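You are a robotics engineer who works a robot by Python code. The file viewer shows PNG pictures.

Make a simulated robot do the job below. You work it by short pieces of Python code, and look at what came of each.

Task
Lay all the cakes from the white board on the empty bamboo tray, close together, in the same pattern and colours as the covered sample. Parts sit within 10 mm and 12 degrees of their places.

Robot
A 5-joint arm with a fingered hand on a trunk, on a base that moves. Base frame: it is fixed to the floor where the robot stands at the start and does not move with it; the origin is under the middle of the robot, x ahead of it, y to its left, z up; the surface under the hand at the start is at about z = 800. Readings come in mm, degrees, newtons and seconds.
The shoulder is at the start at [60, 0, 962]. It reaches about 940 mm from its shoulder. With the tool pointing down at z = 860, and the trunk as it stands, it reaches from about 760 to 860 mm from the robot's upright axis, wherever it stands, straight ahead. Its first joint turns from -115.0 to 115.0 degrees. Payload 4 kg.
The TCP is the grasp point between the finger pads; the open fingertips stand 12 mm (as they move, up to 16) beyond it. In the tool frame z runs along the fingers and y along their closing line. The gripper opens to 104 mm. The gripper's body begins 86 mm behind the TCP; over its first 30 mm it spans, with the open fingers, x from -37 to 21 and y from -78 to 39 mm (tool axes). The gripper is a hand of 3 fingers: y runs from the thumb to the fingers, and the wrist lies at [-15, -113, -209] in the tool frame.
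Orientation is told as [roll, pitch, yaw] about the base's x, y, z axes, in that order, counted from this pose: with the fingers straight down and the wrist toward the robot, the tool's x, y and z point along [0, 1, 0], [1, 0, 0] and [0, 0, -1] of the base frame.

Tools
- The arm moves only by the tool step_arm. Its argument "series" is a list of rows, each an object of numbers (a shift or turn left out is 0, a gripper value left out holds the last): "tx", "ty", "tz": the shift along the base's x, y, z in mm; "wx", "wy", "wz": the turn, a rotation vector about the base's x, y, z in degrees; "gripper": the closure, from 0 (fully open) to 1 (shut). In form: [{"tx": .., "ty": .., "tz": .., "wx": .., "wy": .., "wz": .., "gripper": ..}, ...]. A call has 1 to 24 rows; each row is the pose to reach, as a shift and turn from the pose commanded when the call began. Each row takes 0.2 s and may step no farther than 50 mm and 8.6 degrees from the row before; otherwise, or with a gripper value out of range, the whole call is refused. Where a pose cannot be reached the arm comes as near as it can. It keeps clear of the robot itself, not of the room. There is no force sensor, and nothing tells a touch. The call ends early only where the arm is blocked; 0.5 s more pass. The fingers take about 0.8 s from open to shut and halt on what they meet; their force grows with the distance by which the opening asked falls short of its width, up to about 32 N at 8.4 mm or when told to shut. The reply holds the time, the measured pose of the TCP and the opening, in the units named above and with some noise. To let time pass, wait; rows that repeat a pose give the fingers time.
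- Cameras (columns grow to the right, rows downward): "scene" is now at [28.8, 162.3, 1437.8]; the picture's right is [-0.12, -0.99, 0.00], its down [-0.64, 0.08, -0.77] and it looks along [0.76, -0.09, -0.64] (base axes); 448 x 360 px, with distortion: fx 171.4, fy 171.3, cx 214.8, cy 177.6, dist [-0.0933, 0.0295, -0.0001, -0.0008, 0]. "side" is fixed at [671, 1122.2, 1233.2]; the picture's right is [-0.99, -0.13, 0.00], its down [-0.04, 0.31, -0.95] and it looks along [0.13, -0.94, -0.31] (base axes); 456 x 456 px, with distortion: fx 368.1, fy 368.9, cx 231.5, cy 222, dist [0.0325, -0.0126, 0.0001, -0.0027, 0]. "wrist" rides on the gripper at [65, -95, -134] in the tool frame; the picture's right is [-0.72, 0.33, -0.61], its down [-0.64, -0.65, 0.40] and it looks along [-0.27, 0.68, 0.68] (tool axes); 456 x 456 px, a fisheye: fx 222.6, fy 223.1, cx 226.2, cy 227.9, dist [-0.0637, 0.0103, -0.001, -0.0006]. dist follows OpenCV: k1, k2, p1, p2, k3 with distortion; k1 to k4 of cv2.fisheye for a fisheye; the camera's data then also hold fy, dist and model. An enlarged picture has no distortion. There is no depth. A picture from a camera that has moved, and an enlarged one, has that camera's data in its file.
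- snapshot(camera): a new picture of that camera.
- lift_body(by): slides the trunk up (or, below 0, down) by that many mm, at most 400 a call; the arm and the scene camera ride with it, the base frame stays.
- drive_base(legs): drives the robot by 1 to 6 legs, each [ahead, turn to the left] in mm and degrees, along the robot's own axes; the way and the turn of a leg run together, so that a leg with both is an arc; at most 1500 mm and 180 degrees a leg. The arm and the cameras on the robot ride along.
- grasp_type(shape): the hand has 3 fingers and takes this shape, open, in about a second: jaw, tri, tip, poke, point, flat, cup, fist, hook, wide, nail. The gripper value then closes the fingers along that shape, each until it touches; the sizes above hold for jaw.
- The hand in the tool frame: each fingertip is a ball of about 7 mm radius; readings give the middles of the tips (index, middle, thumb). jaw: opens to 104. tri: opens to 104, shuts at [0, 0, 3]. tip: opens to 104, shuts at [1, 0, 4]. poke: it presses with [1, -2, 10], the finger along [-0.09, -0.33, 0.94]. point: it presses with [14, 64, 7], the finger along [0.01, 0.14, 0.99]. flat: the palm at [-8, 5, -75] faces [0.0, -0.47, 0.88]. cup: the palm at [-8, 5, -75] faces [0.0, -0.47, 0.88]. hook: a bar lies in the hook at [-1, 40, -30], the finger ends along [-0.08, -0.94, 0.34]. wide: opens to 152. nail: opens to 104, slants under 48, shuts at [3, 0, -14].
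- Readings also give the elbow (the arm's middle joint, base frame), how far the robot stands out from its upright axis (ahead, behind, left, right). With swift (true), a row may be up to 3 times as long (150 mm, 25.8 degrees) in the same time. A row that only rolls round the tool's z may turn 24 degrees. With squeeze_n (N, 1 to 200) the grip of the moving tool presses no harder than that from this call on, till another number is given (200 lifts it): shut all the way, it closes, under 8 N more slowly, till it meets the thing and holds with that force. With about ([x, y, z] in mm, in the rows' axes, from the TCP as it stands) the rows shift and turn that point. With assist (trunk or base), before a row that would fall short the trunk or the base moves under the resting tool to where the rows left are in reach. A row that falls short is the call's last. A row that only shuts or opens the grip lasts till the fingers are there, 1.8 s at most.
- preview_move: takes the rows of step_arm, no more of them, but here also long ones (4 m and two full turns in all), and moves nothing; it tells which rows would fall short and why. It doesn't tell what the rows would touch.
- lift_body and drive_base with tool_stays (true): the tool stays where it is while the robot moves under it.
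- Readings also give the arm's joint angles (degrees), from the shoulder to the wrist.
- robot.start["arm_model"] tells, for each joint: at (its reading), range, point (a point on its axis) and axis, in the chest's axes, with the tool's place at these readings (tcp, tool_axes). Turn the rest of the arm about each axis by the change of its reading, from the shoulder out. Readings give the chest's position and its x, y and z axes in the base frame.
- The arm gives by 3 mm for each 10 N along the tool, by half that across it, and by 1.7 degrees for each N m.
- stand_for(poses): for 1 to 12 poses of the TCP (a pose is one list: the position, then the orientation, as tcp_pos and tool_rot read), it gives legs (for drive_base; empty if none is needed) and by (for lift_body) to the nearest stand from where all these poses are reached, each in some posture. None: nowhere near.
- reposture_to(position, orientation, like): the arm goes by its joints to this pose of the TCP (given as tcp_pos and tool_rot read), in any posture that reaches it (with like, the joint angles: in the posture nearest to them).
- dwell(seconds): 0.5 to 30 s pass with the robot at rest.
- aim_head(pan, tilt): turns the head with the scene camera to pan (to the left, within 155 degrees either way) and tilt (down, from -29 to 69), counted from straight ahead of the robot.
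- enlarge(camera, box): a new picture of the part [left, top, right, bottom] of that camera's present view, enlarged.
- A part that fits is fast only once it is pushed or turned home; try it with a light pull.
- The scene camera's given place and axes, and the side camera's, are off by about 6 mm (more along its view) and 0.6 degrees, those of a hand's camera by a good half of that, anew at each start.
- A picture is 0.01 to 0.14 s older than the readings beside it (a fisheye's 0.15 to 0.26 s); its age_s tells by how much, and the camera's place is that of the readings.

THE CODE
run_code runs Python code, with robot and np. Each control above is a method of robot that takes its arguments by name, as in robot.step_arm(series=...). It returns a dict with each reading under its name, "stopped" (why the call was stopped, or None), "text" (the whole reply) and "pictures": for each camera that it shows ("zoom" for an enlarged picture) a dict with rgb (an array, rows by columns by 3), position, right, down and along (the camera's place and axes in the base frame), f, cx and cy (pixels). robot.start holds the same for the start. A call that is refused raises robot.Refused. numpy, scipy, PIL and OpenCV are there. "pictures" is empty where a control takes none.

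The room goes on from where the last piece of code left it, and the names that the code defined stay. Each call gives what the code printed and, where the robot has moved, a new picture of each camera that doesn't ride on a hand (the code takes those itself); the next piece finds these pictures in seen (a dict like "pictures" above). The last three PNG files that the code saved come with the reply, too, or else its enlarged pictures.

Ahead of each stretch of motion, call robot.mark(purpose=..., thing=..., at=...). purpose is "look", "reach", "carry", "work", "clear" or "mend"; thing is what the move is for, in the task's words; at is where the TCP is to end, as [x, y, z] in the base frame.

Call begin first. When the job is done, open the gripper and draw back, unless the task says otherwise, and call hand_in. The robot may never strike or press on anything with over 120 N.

Request:
begin()

```text
The code runs in /workdir/runs/start0.
clock: 0.0
tcp_pos: [660.1, 20.7, 1075.1]
tool_rot: [0.1, 0.0, 0.1]
grip_width: 103.8
shape: jaw
fingertips: [[6.5, 58.3, 3.3], [-11.0, 58.8, 4.5], [0.2, -59.5, 1.9]]
joint angles: [-0.4, 16.1, 0.0, 78.7, 0.0, 48.2, 0.3]
elbow: [191.2, 4.5, 1279.5]
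trunk travel left (down, up): [-475.0, 515.0]
robot x, y, heading: [-0.9, 0.3, -0.1]
stands out: [736.0, 286.0, 326.0, 326.0]
chest position: [-0.7, 0.1, 962.6]
chest axes: [[1.0, 0.0, 0.0], [0.0, 1.0, -0.0001], [0.0, 0.0001, 1.0]]
head pan, tilt: [-6.8, 40.0]
at 0 s; pictures: scene, side
```

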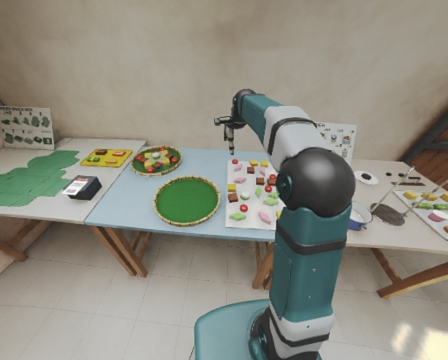

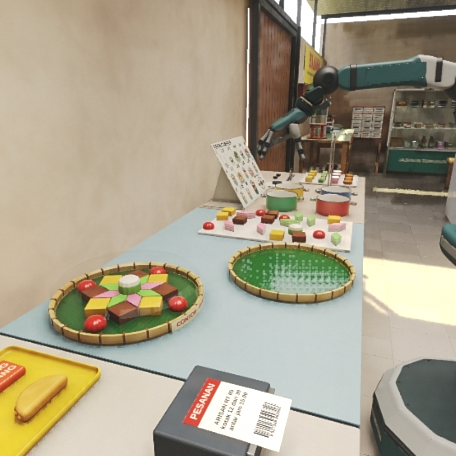

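```python
import json
from PIL import Image
print({k:(v if k not in('pictures',) else list(v.keys())) for k,v in robot.start.items()})
for k,p in robot.start['pictures'].items():
    print(k,{a:b for a,b in p.items() if a!='rgb'})
z1=robot.enlarge(camera='scene',box=[125,135,195,185])
z2=robot.enlarge(camera='scene',box=[215,150,300,235])
z3=robot.enlarge(camera='side',box=[45,240,210,360])
for z in (z1,z2,z3):
    p=z['pictures']['zoom']; print(p['rgb'].shape,{a:b for a,b in p.items() if a!='rgb'})
```

```text
{'stopped': None, 'text': 'clock: 0.0\ntcp_pos: [660.1, 20.7, 1075.1]\ntool_rot: [0.1, 0.0, 0.1]\ngrip_width: 103.8\nshape: jaw\nfingertips: [[6.5, 58.3, 3.3], [-11.0, 58.8, 4.5], [0.2, -59.5, 1.9]]\njoint angles: [-0.4, 16.1, 0.0, 78.7, 0.0, 48.2, 0.3]\nelbow: [191.2, 4.5, 1279.5]\ntrunk travel left (down, up): [-475.0, 515.0]\nrobot x, y, heading: [-0.9, 0.3, -0.1]\nstands out: [736.0, 286.0, 326.0, 326.0]\nchest position: [-0.7, 0.1, 962.6]\nchest axes: [[1.0, 0.0, 0.0], [0.0, 1.0, -0.0001], [0.0, 0.0001, 1.0]]\nhead pan, tilt: [-6.8, 40.0]', 'clock': 0.0, 'tcp_pos': [660.1, 20.7, 1075.1], 'tool_rot': [0.1, 0.0, 0.1], 'grip_width': 103.8, 'shape': 'jaw', 'fingertips': [[6.5, 58.3, 3.3], [-11.0, 58.8, 4.5], [0.2, -59.5, 1.9]], 'joint angles': [-0.4, 16.1, 0.0, 78.7, 0.0, 48.2, 0.3], 'elbow': [191.2, 4.5, 1279.5], 'trunk travel left (down, up)': [-475.0, 515.0], 'robot x, y, heading': [-0.9, 0.3, -0.1], 'stands out': [736.0, 286.0, 326.0, 326.0], 'chest position': [-0.7, 0.1, 962.6], 'chest axes': [[1.0, 0.0, 0.0], [0.0, 1.0, -0.0001], [0.0, 0.0001, 1.0]], 'head pan, tilt': [-6.8, 40.0], 'pictures': ['scene', 'wrist', 'side'], 'arm_model': {'at': [-0.41, 16.1, 0.0, 78.67, 0.0, 48.23, 0.33], 'range': [[-112.0, 112.0], [-18.0, 155.0], [0.0, 0.0], [2.0, 147.0], [0.0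, 0.0], [-115.0, 115.0], [-172.0, 172.0]], 'point': [[60.0, -0.1, -99.9], [60.0, -0.1, 0.1], [88.2, 0.1, 97.9], [190.0, 0.8, 315.8], [306.2, 1.6, 343.6], [546.5, 3.3, 323.5], [588.6, 3.6, 267.6]], 'axis': [[0.0, 0.0001, -1.0], [-0.0071, 1.0, 0.0001], [0.0, 0.0, 0.0], [-0.0071, 1.0, 0.0001], [0.0, 0.0, 0.0], [-0.0071, 1.0, 0.0001], [0.6018, 0.0043, -0.7986]], 'slides': [False, False, False, False, False, False, False], 'tcp': [659.9, 19.5, 114.4], 'tool_axes': [[-0.0025, 1.0, 0.0036], [1.0, 0.0025, 0.0], [0.0, 0.0036, -1.0]]}}
scene {'position': array([  28.8,  162.3, 1437.8]), 'right': array([-1.192e-01, -9.929e-01,  1.000e-04]), 'down': array([-0.6389,  0.0766, -0.7655]), 'along': array([ 0.76  , -0.0913, -0.6435]), 'f': 171.4, 'cx': 214.8, 'cy': 177.6, 'fy': 171.3, 'dist': array([-0.0933,  0.0295, -0.0001, -0.0008,  0.    ]), 'model': 'radial', 'age_s': 0.106}
wrist {'position': array([ 564.1,   83.5, 1209.4]), 'right': array([ 0.3283, -0.7202,  0.6112]), 'down': array([-0.6509, -0.6414, -0.4062]), 'along': array([ 0.6846, -0.2645, -0.6793]), 'f': 222.6, 'cx': 226.2, 'cy': 227.9, 'fy': 223.1, 'dist': array([-0.0637,  0.0103, -0.001 , -0.0006]), 'model': 'fisheye', 'age_s': 0.219}
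side {'position': array([ 671. , 1122.2, 1233.2]), 'right': array([-0.9912, -0.132 ,  0.    ]), 'down': array([-0.0411,  0.3084, -0.9504]), 'along': array([ 0.1255, -0.942 , -0.3111]), 'f': 368.1, 'cx': 231.5, 'cy': 222.0, 'fy': 368.9, 'dist': array([ 0.0325, -0.0126,  0.0001, -0.0027,  0.    ]), 'model': 'radial', 'age_s': 0.093}
(358, 448, 3) {'position': array([  28.8,  162.3, 1437.8]), 'right': array([-1.192e-01, -9.929e-01,  1.000e-04]), 'down': array([-0.6389,  0.0766, -0.7655]), 'along': array([ 0.76  , -0.0913, -0.6435]), 'f': 1058.9, 'cx': 570.6, 'cy': 291.3, 'age_s': 0.106}
(358, 448, 3) {'position': array([  28.8,  162.3, 1437.8]), 'right': array([-1.192e-01, -9.929e-01,  1.000e-04]), 'down': array([-0.6389,  0.0766, -0.7655]), 'along': array([ 0.76  , -0.0913, -0.6435]), 'f': 700.5, 'cx': 43.4, 'cy': 115.8, 'age_s': 0.106}
(456, 456, 3) {'position': array([ 671. , 1122.2, 1233.2]), 'right': array([-0.9912, -0.132 ,  0.    ]), 'down': array([-0.0411,  0.3084, -0.9504]), 'along': array([ 0.1255, -0.942 , -0.3111]), 'f': 1028.8, 'cx': 515.3, 'cy': 11.5, 'age_s': 0.093}
at 0 s; pictures: 002_zoom.png, 003_zoom.png, 004_zoom.png
```

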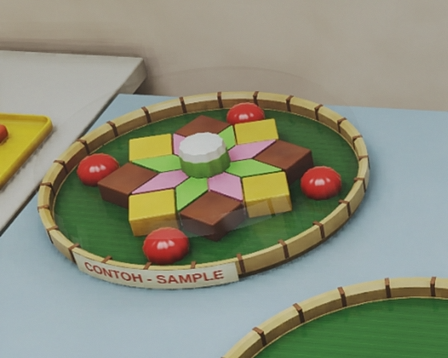

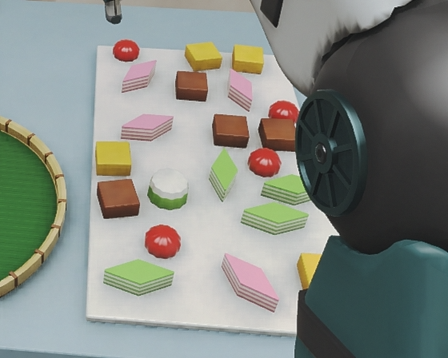

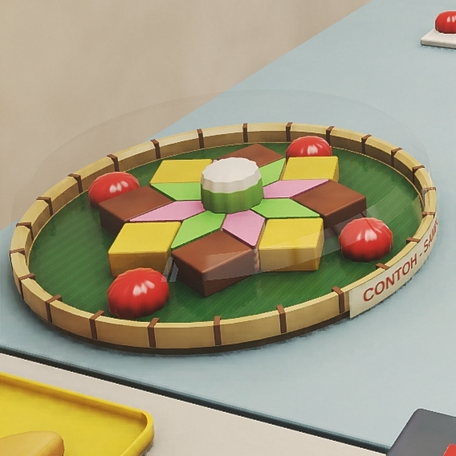

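```python
import cv2, os, pickle
def Z(cam,box):
    return robot.enlarge(camera=cam,box=box)['pictures']['zoom']
def save(name,rgb,s=1):
    im=Image.fromarray(rgb)
    if s!=1: im=im.resize((int(im.width*s),int(im.height*s)),Image.LANCZOS)
    im.save(name)
def proj(p,P):
    P=np.atleast_2d(np.array(P,float))-p['position']
    x=P@p['right'];y=P@p['down'];z=P@p['along']
    a=x/z;b=y/z
    m=p.get('model',None)
    if m=='radial':
        k1,k2,p1,p2,k3=p['dist'];r2=a*a+b*b
        s=1+k1*r2+k2*r2**2+k3*r2**3
        a,b=a*s+2*p1*a*b+p2*(r2+2*a*a),b*s+p1*(r2+2*b*b)+2*p2*a*b
    elif m=='fisheye':
        r=np.hypot(x,y);th=np.arctan2(r,z);k=p['dist']
        td=th*(1+k[0]*th**2+k[1]*th**4+k[2]*th**6+k[3]*th**8)
        a=x/np.maximum(r,1e-9)*td;b=y/np.maximum(r,1e-9)*td
    return np.stack([p['f']*a+p['cx'],p.get('fy',p['f'])*b+p['cy']],1)
def ray(p,uv):
    uv=np.atleast_2d(np.array(uv,float))
    K=np.array([[p['f'],0,p['cx']],[0,p.get('fy',p['f']),p['cy']],[0,0,1]])
    m=p.get('model',None)
    if m=='radial': ab=cv2.undistortPoints(uv[:,None,:],K,np.array(p['dist']))[:,0]
    elif m=='fisheye': ab=cv2.fisheye.undistortPoints(uv[:,None,:],K,np.array(p['dist']))[:,0]
    else: ab=(uv-[p['cx'],p['cy']])/p['f']
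    d=ab[:,:1]*p['right']+ab[:,1:]*p['down']+p['along']
    return d/np.linalg.norm(d,axis=1,keepdims=True)
def back(p,uv,z):
    d=ray(p,uv);t=(z-p['position'][2])/d[:,2]
    return p['position']+d*t[:,None]
def ortho(ps,x0,x1,y0,y1,z,s=3):
    # top view: up = +x, left = +y
    xs=x1-np.arange(int((x1-x0)*s))/s; ys=y1-np.arange(int((y1-y0)*s))/s
    X,Y=np.meshgrid(xs,ys,indexing='ij')
    P=np.stack([X.ravel(),Y.ravel(),np.full(X.size,z)],1)
    if isinstance(ps,dict): ps=[ps]
    out=np.zeros(X.shape+(3,),np.uint8)
    for p in ps:
        uv=proj(p,P).astype(np.float32).reshape(X.shape+(2,))
        im=cv2.remap(p['rgb'],uv[...,0],uv[...,1],cv2.INTER_CUBIC)
        h,w=p['rgb'].shape[:2]
        ok=(uv[...,0]>1)&(uv[...,0]<w-2)&(uv[...,1]>1)&(uv[...,1]<h-2)&(((P-p['position'])@p['along']).reshape(X.shape)>0)
        out[ok]=im[ok]
    return out
def grid(img,x0,x1,y0,y1,s,step=50):
    img=img.copy()
    for x in np.arange(np.ceil(x0/step)*step,x1,step):
        r=int((x1-x)*s); cv2.line(img,(0,r),(12,r),(255,255,255),1); cv2.putText(img,str(int(x)),(14,r+4),0,0.4,(0,0,0),1)
        for y in np.arange(np.ceil(y0/step)*step,y1,step):
            c=int((y1-y)*s); cv2.drawMarker(img,(c,r),(0,0,255),cv2.MARKER_CROSS,5,1)
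    for y in np.arange(np.ceil(y0/step)*step,y1,step):
        c=int((y1-y)*s); cv2.putText(img,str(int(y)),(c-12,12),0,0.4,(0,0,0),1)
    return img
S0=robot.start['pictures']
zs_sample=z1['pictures']['zoom']; zs_board=z2['pictures']['zoom']; zd_sample=z3['pictures']['zoom']
zs_all=Z('scene',[120,120,320,280])
save('a.png',grid(ortho([S0['scene'],zs_all,zs_sample,zs_board],250,1100,-450,750,800,1),250,1100,-450,750,1,100))
save('b.png',grid(ortho([S0['side'],zd_sample],250,1100,-450,750,800,1),250,1100,-450,750,1,100))
save('c.png',S0['wrist']['rgb'],2)
```

```text
at 0 s; pictures: a.png, b.png, c.png
```

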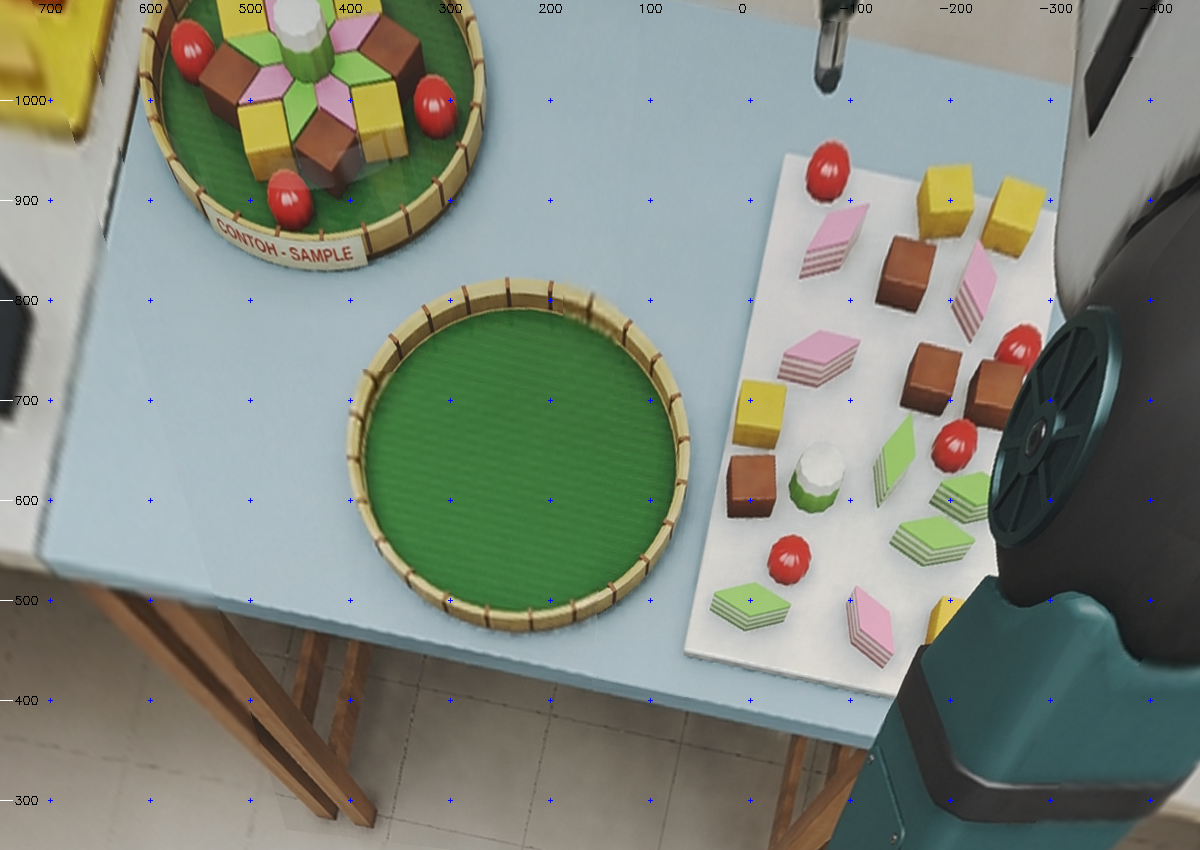

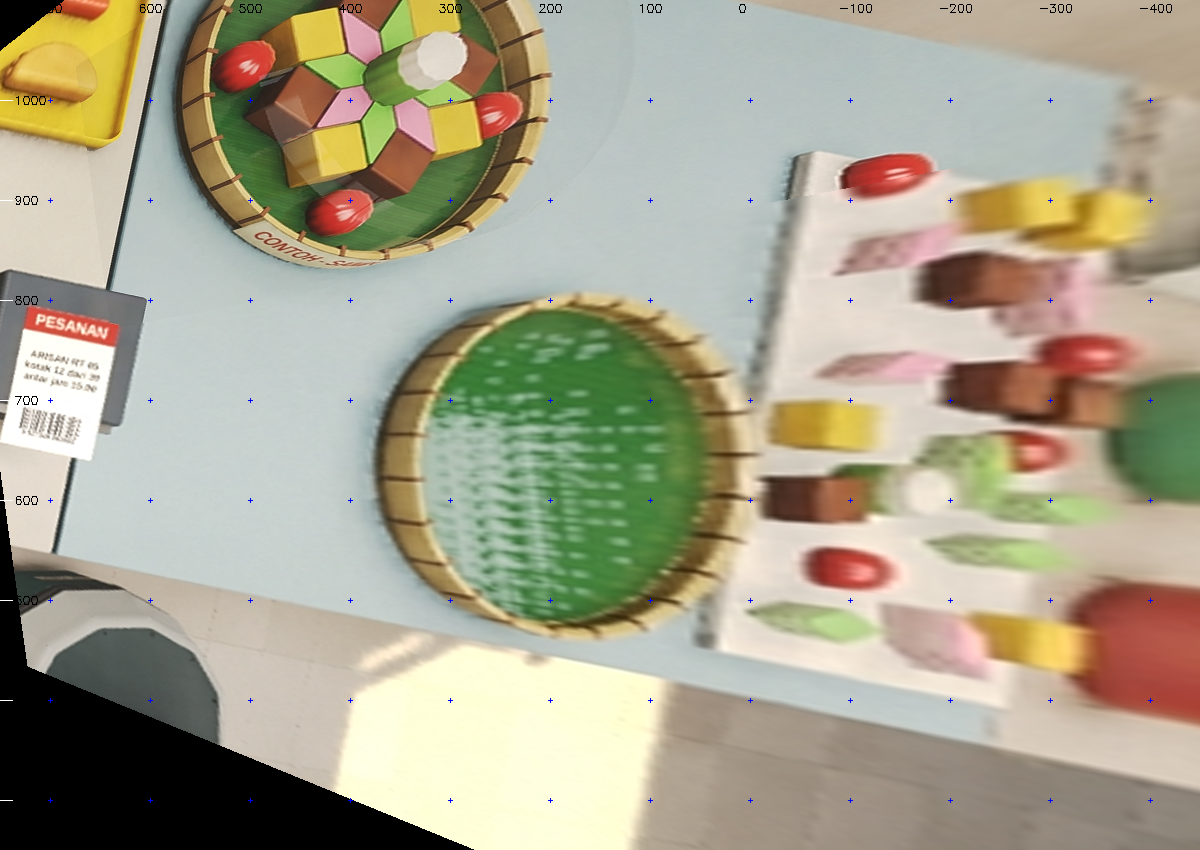

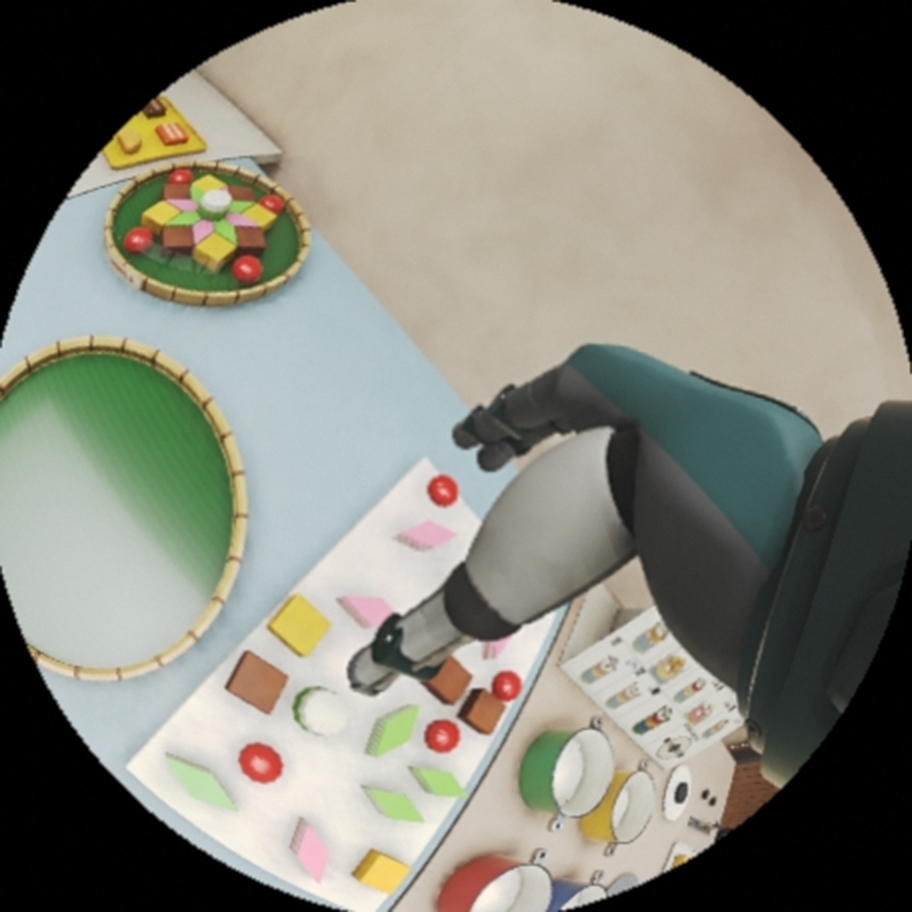

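```python
D={}
D['side_s1']=Z('side',[70,255,135,335])
D['side_s2']=Z('side',[120,255,196,331])
D['side_s']=Z('side',[72,240,192,360])
D['scene_s']=Z('scene',[120,130,194,189])
D['wrist_s']=Z('wrist',[50,65,160,165])
save('a.png',D['side_s']['rgb'],2.5);save('b.png',D['scene_s']['rgb'],2.5);save('c.png',D['wrist_s']['rgb'],2.5)
for k,p in D.items(): print(k,{a:b for a,b in p.items() if a!='rgb'})
```

```text
side_s1 {'position': array([ 671. , 1122.2, 1233.2]), 'right': array([-0.9912, -0.132 ,  0.    ]), 'down': array([-0.0411,  0.3084, -0.9504]), 'along': array([ 0.1255, -0.942 , -0.3111]), 'f': 2114.0, 'cx': 962.3, 'cy': -187.6, 'age_s': 0.093}
side_s2 {'position': array([ 671. , 1122.2, 1233.2]), 'right': array([-0.9912, -0.132 ,  0.    ]), 'down': array([-0.0411,  0.3084, -0.9504]), 'along': array([ 0.1255, -0.942 , -0.3111]), 'f': 2219.4, 'cx': 668.6, 'cy': -197.7, 'age_s': 0.093}
side_s {'position': array([ 671. , 1122.2, 1233.2]), 'right': array([-0.9912, -0.132 ,  0.    ]), 'down': array([-0.0411,  0.3084, -0.9504]), 'along': array([ 0.1255, -0.942 , -0.3111]), 'f': 1408.3, 'cx': 605.1, 'cy': -68.2, 'age_s': 0.093}
scene_s {'position': array([  28.8,  162.3, 1437.8]), 'right': array([-1.192e-01, -9.929e-01,  1.000e-04]), 'down': array([-0.6389,  0.0766, -0.7655]), 'along': array([ 0.76  , -0.0913, -0.6435]), 'f': 996.8, 'cx': 569.3, 'cy': 288.1, 'age_s': 0.106}
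wrist_s {'position': array([ 564.1,   83.5, 1209.4]), 'right': array([ 0.3283, -0.7202,  0.6112]), 'down': array([-0.6509, -0.6414, -0.4062]), 'along': array([ 0.6846, -0.2645, -0.6793]), 'f': 247.6, 'cx': 530.7, 'cy': 530.7, 'age_s': 0.219}
at 0 s; pictures: a.png, b.png, c.png
```

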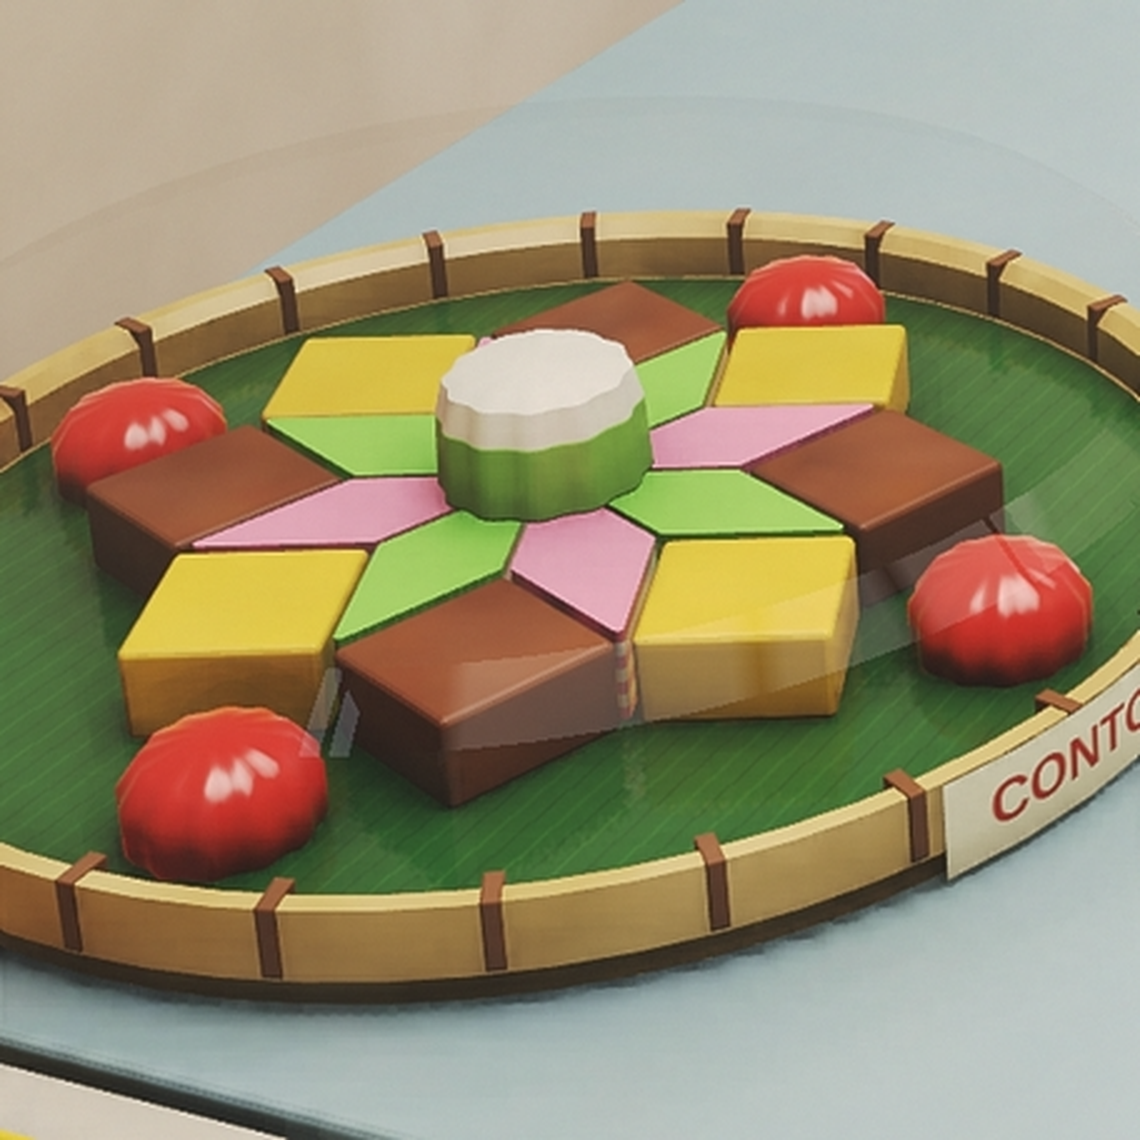

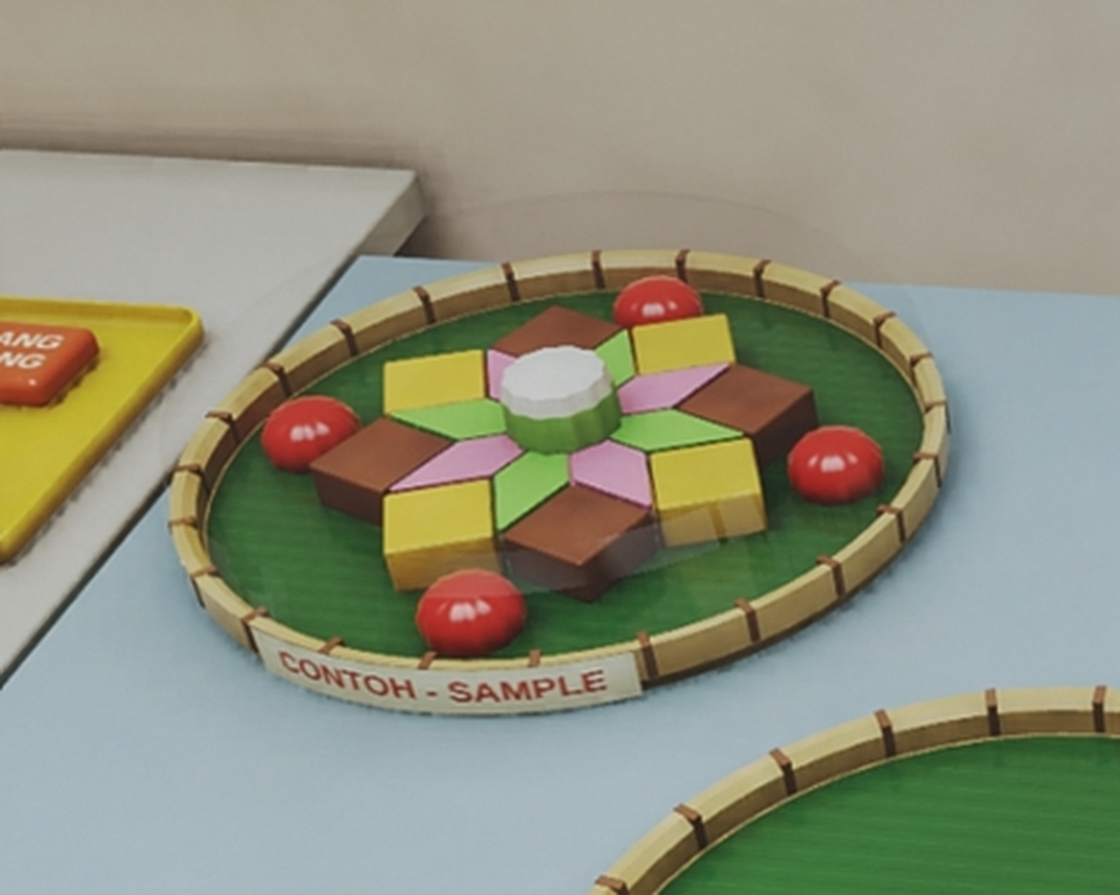

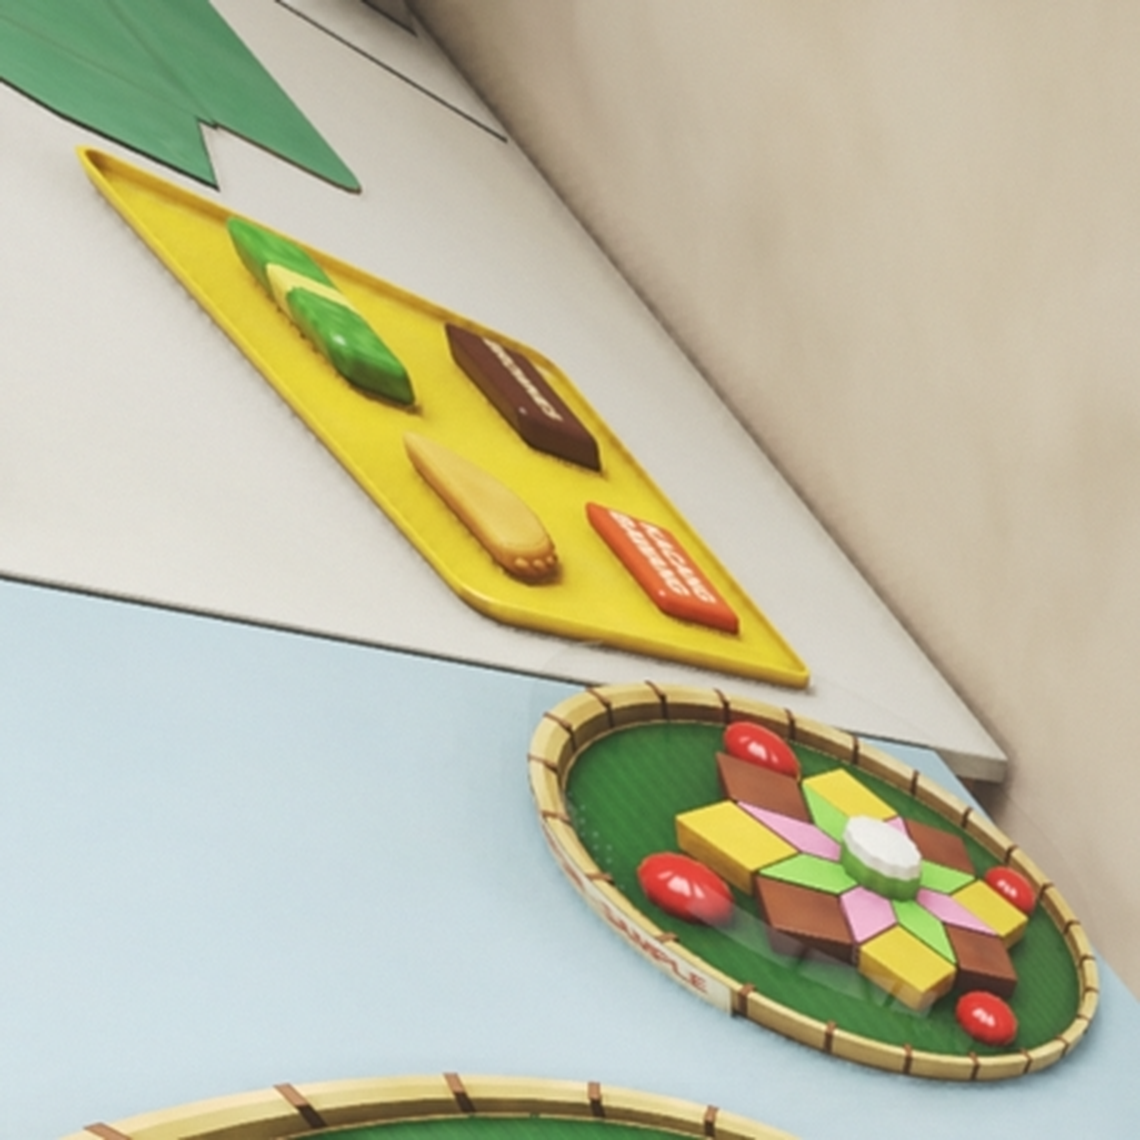

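```python
from scipy.optimize import least_squares
from scipy.spatial.transform import Rotation as Rot
def sc(uv,s=2.5): return (np.array(uv,float)+0.5)/s-0.5
# squares k=0..7, ccw; corner ids: 0 inner,1 cw side,2 outer,3 ccw side
side_pts={ # square k at angle th0+22.5+45k
 0:{2:(88,488),1:(255,425),0:(340,478),3:(182,545)},
 1:{2:(120,657),1:(177,552),0:(368,550),3:(325,653)},
 2:{2:(443,724),1:(338,655),0:(508,581),3:(612,642)},
 3:{2:(833,638),1:(634,640),0:(665,541),3:(853,537)},
 4:{2:(1002,465),1:(862,530),0:(748,468),3:(883,409)},
 5:{2:(904,326),0:(715,403)},
 6:{2:(630,281),1:(722,328)},
 7:{2:(306,338),1:(474,336),3:(264,415)}}
scene_pts={3:{2:(386,554),1:(385,494),0:(490,480),3:(494,538)},
 4:{2:(583,567),1:(503,537),0:(571,486),3:(648,510)},
 5:{2:(760,494),1:(656,510),0:(652,452),3:(750,438)},
 6:{2:(812,388),1:(756,435),0:(678,408),3:(735,364)},
 7:{2:(726,314),3:(634,326),0:(636,375),1:(733,361)},
 0:{2:(555,306)},
 1:{2:(384,362),1:(483,350),3:(385,414)},
 2:{2:(311,466),1:(384,418),0:(451,440),3:(385,490)}}
side_bot={2:(454,806),3:(835,715),1:(132,735)}
scene_bot={3:(393,590),4:(587,601),5:(767,528)}
def corner(k,c,q):
    cx,cy,th,R,a=q[:5]
    an=np.radians(th+22.5+45*k); ca=an+np.radians([180,-90,0,90][c])
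    return np.array([cx+R*np.cos(an)+a/2**.5*np.cos(ca),cy+R*np.sin(an)+a/2**.5*np.sin(ca)])
def corr(p,e):
    # e: translation (camera axes) and rotation vector deg (camera axes)
    M=np.stack([p['right'],p['down'],p['along']],1)
    M2=M@Rot.from_rotvec(np.radians(e[3:6])).as_matrix()
    q=dict(p);q['position']=p['position']+M@np.array(e[:3]);q['right'],q['down'],q['along']=M2.T
    return q
def res(q):
    r=[];zt,h=q[5:7]
    for pts,bot,p,e in((side_pts,side_bot,D['side_s'],q[7:13]),(scene_pts,scene_bot,D['scene_s'],q[13:19])):
        pc=corr(p,e)
        for k in pts:
            for c,uv in pts[k].items(): r+=list((proj(pc,[*corner(k,c,q),zt])[0]-sc(uv))/0.7)
        for k,uv in bot.items(): r+=list((proj(pc,[*corner(k,2,q),zt-h])[0]-sc(uv))/0.7)
        r+=list(e/np.array([3,3,5,.35,.35,.35]))
    return np.array(r)
s=least_squares(res,np.r_[1000,420,-15,76,44,825,24,np.zeros(12)])
print(s.x.round(2),np.sqrt(np.mean(s.fun**2)))
qs=s.x
D['scene_b1']=Z('scene',[220,152,294,200]);D['scene_b2']=Z('scene',[218,180,292,234])
D['wrist_b']=Z('wrist',[110,260,280,430])
D['side_b1']=Z('side',[195,190,275,260]);D['side_b2']=Z('side',[270,190,355,260])
save('a.png',np.vstack([D['scene_b1']['rgb'],D['scene_b2']['rgb']]),2);save('b.png',np.hstack([D['side_b1']['rgb'],D['side_b2']['rgb']]),2);save('c.png',D['wrist_b']['rgb'],2.5)
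```

```text
[ 9.8723e+02  4.1727e+02 -1.1870e+01  7.6830e+01  4.1950e+01  8.2633e+02
  1.9440e+01  1.2400e+00  3.6000e-01 -2.8200e+00 -2.1000e-01  4.3000e-01
 -1.3000e-01  7.3000e-01 -9.7000e-01  3.0800e+00 -1.6000e-01  4.5000e-01
 -4.1000e-01] 1.1129655234503082
at 0 s; pictures: a.png, b.png, c.png
```

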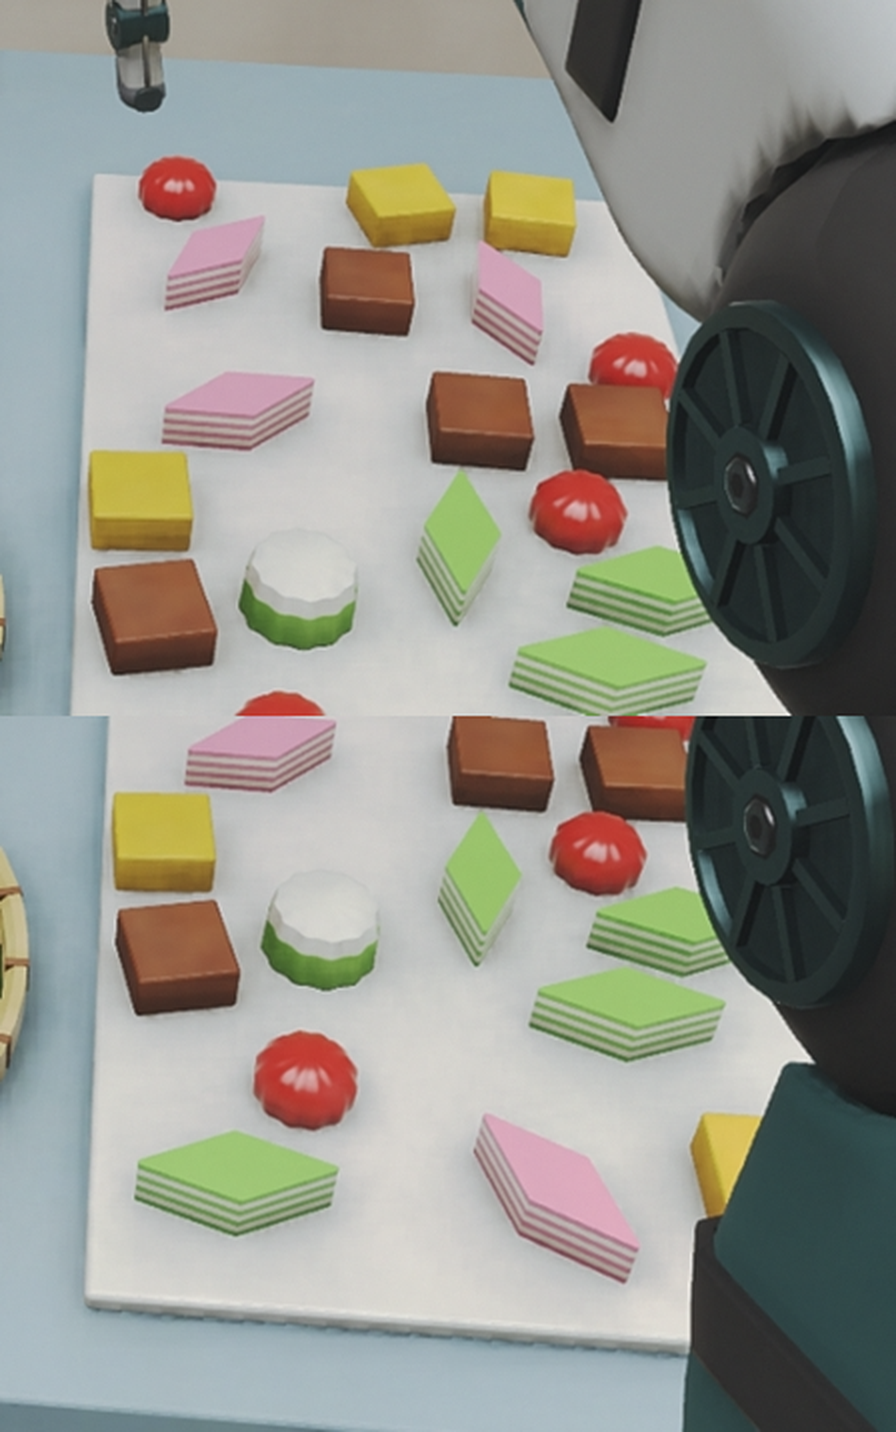

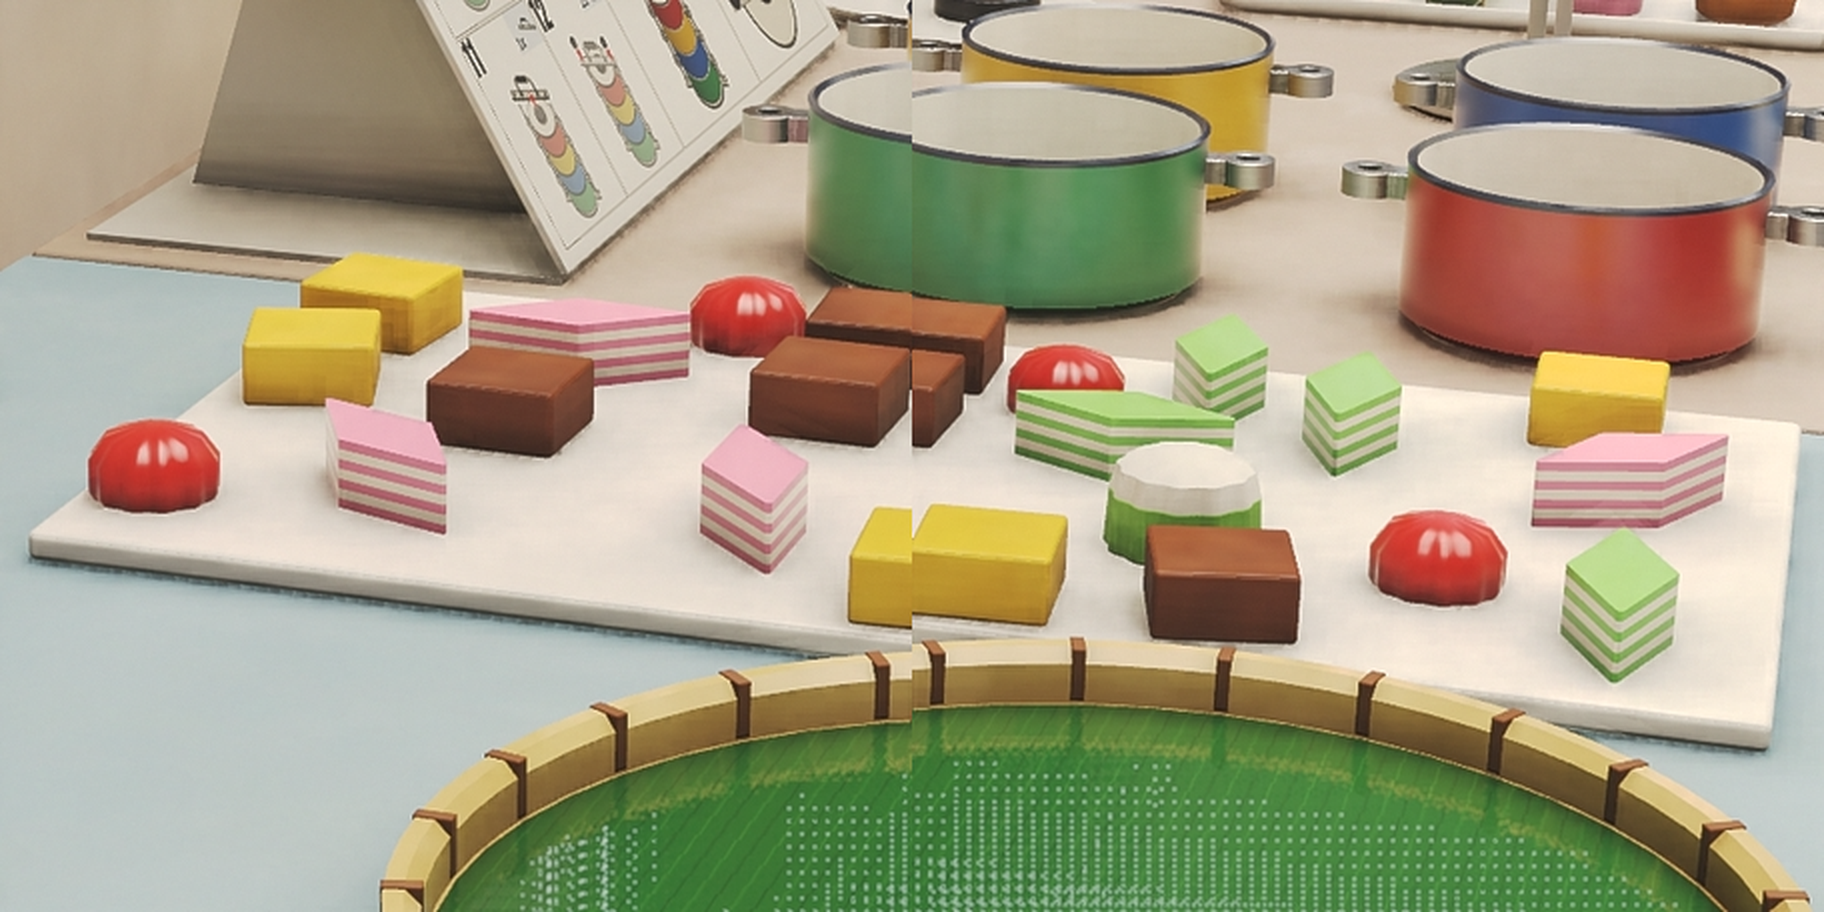

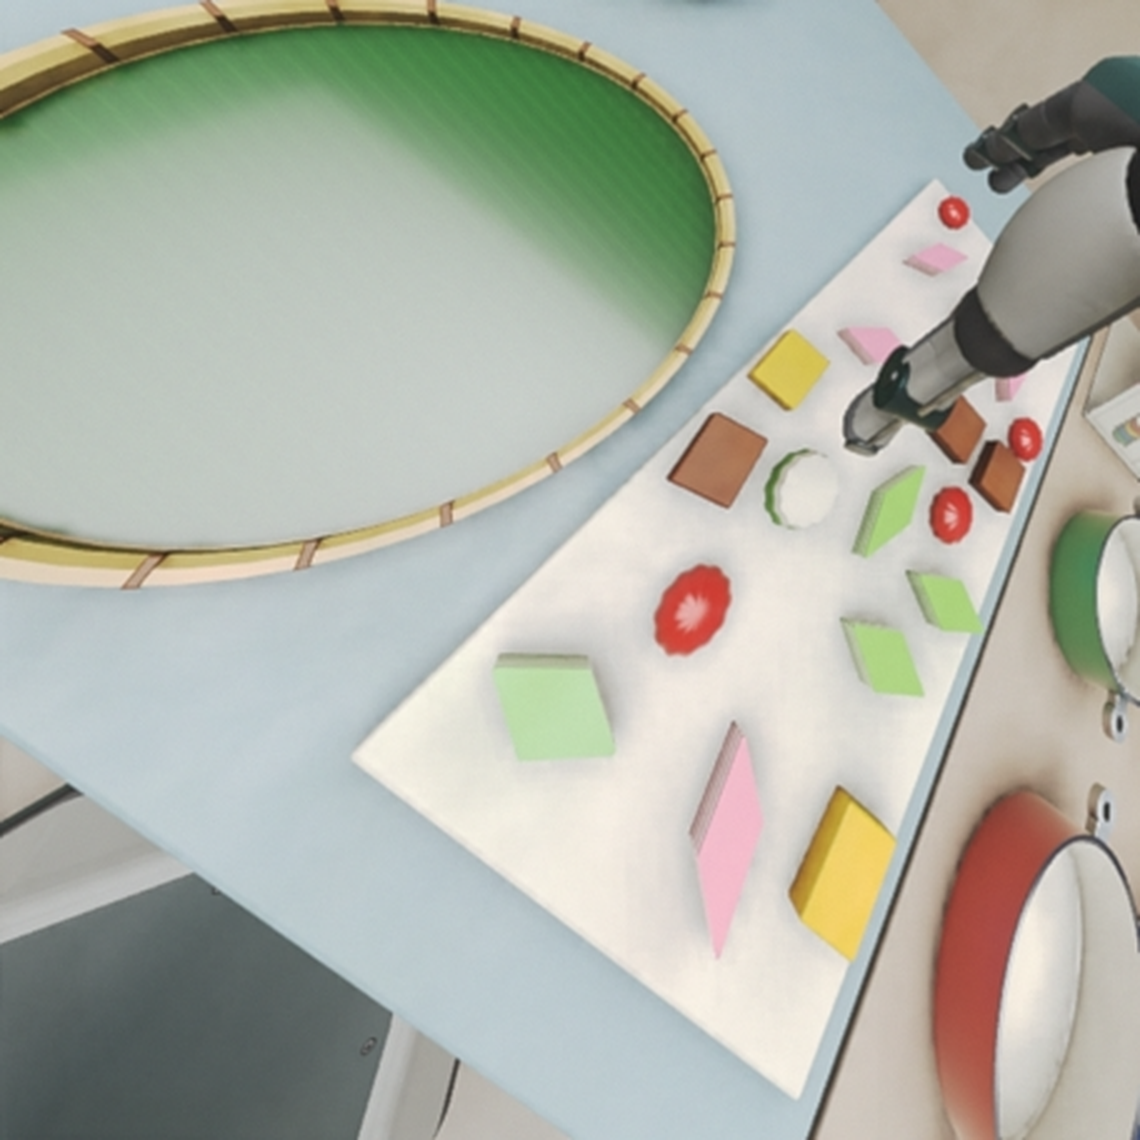

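```python
from scipy.spatial import ConvexHull
from scipy.ndimage import map_coordinates, gaussian_filter
G=dict(a_s=42.,a_d=42.,h_s=20.,h_d=20.,r_r=21.,h_r=21.,r_c=23.,h_c=26.)
def poly(kind,G=G):
    if kind in 'YB':
        a=G['a_s']/2; return np.array([[a,a],[-a,a],[-a,-a],[a,-a]])
    if kind in 'PG':
        L=G['a_d']*np.cos(np.pi/8);W=G['a_d']*np.sin(np.pi/8); return np.array([[L,0],[0,W],[-L,0],[0,-W]])
    r=G['r_r'] if kind=='R' else G['r_c']; t=np.arange(24)*np.pi/12
    return r*np.stack([np.cos(t),np.sin(t)],1)
def R2(d):
    c,s=np.cos(np.radians(d)),np.sin(np.radians(d));return np.array([[c,-s],[s,c]])
def size(kind,G=G):
    return {'Y':(G['a_s'],G['h_s']),'B':(G['a_s'],G['h_s']),'P':(G['a_d'],G['h_d']),'G':(G['a_d'],G['h_d']),'R':(G['r_r'],G['h_r']),'C':(G['r_c'],G['h_c'])}[kind]
def unit_pts(kind):
    # points in unit coords (xy in units of size, z in units of height)
    s,h=size(kind);P=poly(kind)/s
    if kind in 'YBPG': return np.vstack([np.c_[P,np.zeros(4)],np.c_[P,np.ones(4)]])
    prof=[(0.97,0),(1,0.1),(1,0.35),(0.93,0.6),(0.75,0.82),(0.45,0.96),(0.1,1)] if kind=='R' else [(0.93,0),(1,0.5),(0.97,0.75),(0.86,1)]
    return np.vstack([np.c_[P*r,np.full(len(P),z)] for r,z in prof])
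def world(kind,U,pose,z0,G=G):
    s,h=size(kind,G);U=np.atleast_2d(U)
    return np.c_[(U[:,:2]*s)@R2(pose[2]).T+pose[:2],z0+U[:,2]*h]
def segs(p,kind,pose,z0):
    U=unit_pts(kind);W=world(kind,U,pose,z0);out=[]
    if kind in 'YBPG':
        vis=[]
        for i in range(4):
            e=W[(i+1)%4]-W[i];n=np.array([e[1],-e[0],0]);n/=np.linalg.norm(n);d=p['position']-W[i]
            vis.append(n@d/np.linalg.norm(d))
        for i in range(4):
            j=(i+1)%4
            if vis[i]<0 : out.append((U[4+i],U[4+j],1))
            elif vis[i]>0.15: out.append((U[i],U[j],1)); out.append((U[4+i],U[4+j],0))
            if vis[i]*vis[j]<0: out.append((U[j],U[4+j],2))
    else:
        d=W.mean(0)-p['position'];d/=np.linalg.norm(d);e1=np.cross(d,[0.01,0.02,1]);e1/=np.linalg.norm(e1);e2=np.cross(d,e1)
        V=W-p['position'];uv=np.c_[V@e1,V@e2]/(V@d)[:,None];h=ConvexHull(uv).vertices
        out=[(U[h[i]],U[h[(i+1)%len(h)]],1) for i in range(len(h))]
    return out
def hullmask(p,kind,pose,z0,grow=0):
    uv=proj(p,world(kind,unit_pts(kind),pose,z0));m=np.zeros(p['rgb'].shape[:2],np.uint8)
    if np.abs(uv).max()>1e4: return m
    cv2.fillConvexPoly(m,cv2.convexHull(np.round(uv*8).astype(np.int32)),1,shift=3)
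    if grow: m=cv2.dilate(m,np.ones((2*grow+1,)*2,np.uint8))
    return m
def lab(p):
    if 'lab' not in p: p['lab']=gaussian_filter(cv2.cvtColor(p['rgb'],cv2.COLOR_RGB2LAB).astype(float),(0.6,0.6,0))
    return p['lab']
def measure(p,name,objs,rng=4,block=None,wl=0.35):
    kind=name[0];pose,z0=objs[name][:3],objs[name][3];L=lab(p);H,Wd=L.shape[:2]
    c=np.r_[pose[:2],z0+10];dist=np.linalg.norm(c-p['position'])
    if (c-p['position'])@p['along']<=0: return None
    uvc=proj(p,c)[0]
    if not(-40<uvc[0]<Wd+40 and -40<uvc[1]<H+40): return None
    occ=np.zeros((H,Wd),np.uint8) if block is None else block.copy()
    for n,o in objs.items():
        if n!=name and np.linalg.norm(np.r_[o[:2],o[3]+10]-p['position'])<dist and np.hypot(*(o[:2]-pose[:2]))<150: occ|=hullmask(p,n[0],o[:3],o[3],2)
    Us=[];Ns=[];Os=[]
    for A,B,t in segs(p,kind,pose,z0):
        if kind in 'YB' and t==2: continue
        ts=[0.5] if kind in 'RC' else ([0.3,0.7] if t==2 else np.linspace(0.15,0.85,7))
        for s in ts:
            U=A+(B-A)*s;uv=proj(p,world(kind,[U,U+(B-A)*0.01],pose,z0));e=uv[1]-uv[0]
            if np.linalg.norm(e)<1e-6: continue
            e/=np.linalg.norm(e);n=np.array([e[1],-e[0]]);u=uv[0]
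            if n@(u-uvc)<0:n=-n
            if not(rng+2<u[0]<Wd-rng-3 and rng+2<u[1]<H-rng-3) or occ[int(u[1]),int(u[0])]: continue
            if t==0 and kind in 'PG': continue
            k=np.arange(-rng-1,rng+1.01,0.25);pr=0
            for o in(-1,0,1):
                q=u+o*e+k[:,None]*n;pr=pr+np.stack([map_coordinates(L[...,ch],[q[:,1],q[:,0]],order=1) for ch in range(3)],1)/3
            g=np.linalg.norm((pr[4:]-pr[:-4])*[1 if t==0 else wl,1,1],axis=1);kk=k[2:-2]
            gw=g*np.exp(-0.5*(kk/(rng*0.9))**2);i=gw.argmax()
            while 0<i<len(g)-1 and max(g[i-1],g[i+1])>g[i]: i+=1 if g[i+1]>g[i-1] else -1
            if g[i]<2.5 or i<2 or i>len(g)-3: continue
            w=g[i-2:i+3]-g[i-2:i+3].min()+1e-6
            Us.append(U);Ns.append(n);Os.append(u+n*(kk[i-2:i+3]@w/w.sum()))
    if len(Us)<3: return None
    return np.array(Us),np.array(Ns),np.array(Os)
def overlay(p,objs,s=2,ms=None):
    im=cv2.resize(p['rgb'],None,fx=s,fy=s,interpolation=cv2.INTER_CUBIC)
    for n,o in objs.items():
        if (np.r_[o[:2],o[3]]-p['position'])@p['along']<20: continue
        for A,B,t in segs(p,n[0],o[:3],o[3]):
            uv=(proj(p,world(n[0],A+(B-A)*np.linspace(0,1,5)[:,None],o[:3],o[3]))+0.5)*s-0.5
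            if np.abs(uv).max()<1e4: cv2.polylines(im,[np.round(uv*8).astype(np.int32)],False,(0,0,255),1,cv2.LINE_AA,shift=3)
    return im
cl={'Y1':[(348,171),(428,164),(455,207),(372,217)],'Y2':[(489,172),(574,178),(575,226),(484,221)],'B1':[(324,248),(410,252),(413,303),(321,298)],
'P1':[(264,216),(241,262),(165,279),(190,232)],'P3':[(481,240),(543,283),(537,337),(472,291)],'P2':[(313,377),(247,421),(163,415),(230,372)],
'B2':[(432,372),(527,378),(533,434),(436,428)],'B3':[(567,384),(665,388),(683,448),(583,444)],'Y3':[(90,451),(187,452),(191,516),(91,515)],'B4':[(94,567),(194,559),(214,635),(109,644)],
'G1':[(461,468),(501,536),(456,595),(417,527)],'G4':[(573,570),(658,546),(753,583),(668,607)],'G3':[(515,656),(607,628),(706,663),(616,693)]}
cl2={'G2':[(136,1165),(235,1131),(339,1168),(239,1205)],'P4':[(484,1113),(589,1166),(637,1246),(528,1190)]}
eS,eD,eW=qs[13:19].copy(),qs[7:13].copy(),np.zeros(6)
objs={}
ZB=806
for cc,key,off in((cl,'scene_b1',0),(cl2,'scene_b2',716)):
    for n,c in cc.items():
        P=back(corr(D[key],eS),sc(np.array(c)-[0,off],2),ZB+20)[:,:2]
        d=P[0]-P[2] if n[0] in 'PG' else P[0]-P[1]+P[3]-P[2]
        objs[n]=np.r_[P.mean(0),np.degrees(np.arctan2(d[1],d[0])),ZB]
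for n,key,uv,h in(('R1','scene_b1',(177,187),9),('R2','scene_b1',(633,367),9),('R3','scene_b1',(578,511),9),('R4','scene_b2',(305,1080-716),9),('C1','scene_b1',(299,588),13)):
    objs[n]=np.r_[back(corr(D[key],eS),sc(uv,2),ZB+h)[0,:2],0,ZB]
P=back(D['wrist_b'],sc([(843,788),(895,835),(853,960),(800,910)]),ZB+20)[:,:2];d=P[0]-P[1]+P[3]-P[2]
objs['Y4']=np.r_[P.mean(0),np.degrees(np.arctan2(d[1],d[0])),ZB]
for n in sorted(objs): print(n,objs[n].round(1))
save('a.png',np.vstack([overlay(corr(D[k],eS),objs) for k in('scene_b1','scene_b2')]))
save('b.png',np.hstack([overlay(corr(D[k],eD),objs) for k in('side_b1','side_b2')]))
save('c.png',overlay(D['wrist_b'],objs,2.5))
```

```text
B1 [ 803.7 -154.3   79.1  806. ]
B2 [ 703.2 -179.9   78.2  806. ]
B3 [ 687.3 -242.2   80.2  806. ]
B4 [596.7  -3.3  90.1 806. ]
C1 [603.4 -68.    0.  806. ]
G1 [ 622.8 -142.6  -19.6  806. ]
G2 [480.3  -2.8  82.5 806. ]
G3 [ 544.1 -180.4   80.8  806. ]
G4 [ 586.7 -219.6   77.8  806. ]
P1 [834.7 -84.2 -52.7 806. ]
P2 [720.  -68.9 -75.9 806. ]
P3 [ 786.5 -221.1    1.   806. ]
P4 [ 462.1 -120.5   29.   806. ]
R1 [904.2 -80.2   0.  806. ]
R2 [ 732.7 -267.1    0.   806. ]
R3 [ 639.5 -204.7    0.   806. ]
R4 [526.8 -41.9   0.  806. ]
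Y1 [ 874.1 -192.9   93.8  806. ]
Y2 [ 858.5 -258.3   77.6  806. ]
Y3 [667.1 -11.9  82.9 806. ]
Y4 [ 458.4 -197.5   77.2  806. ]
at 0 s; pictures: a.png, b.png, c.png
```

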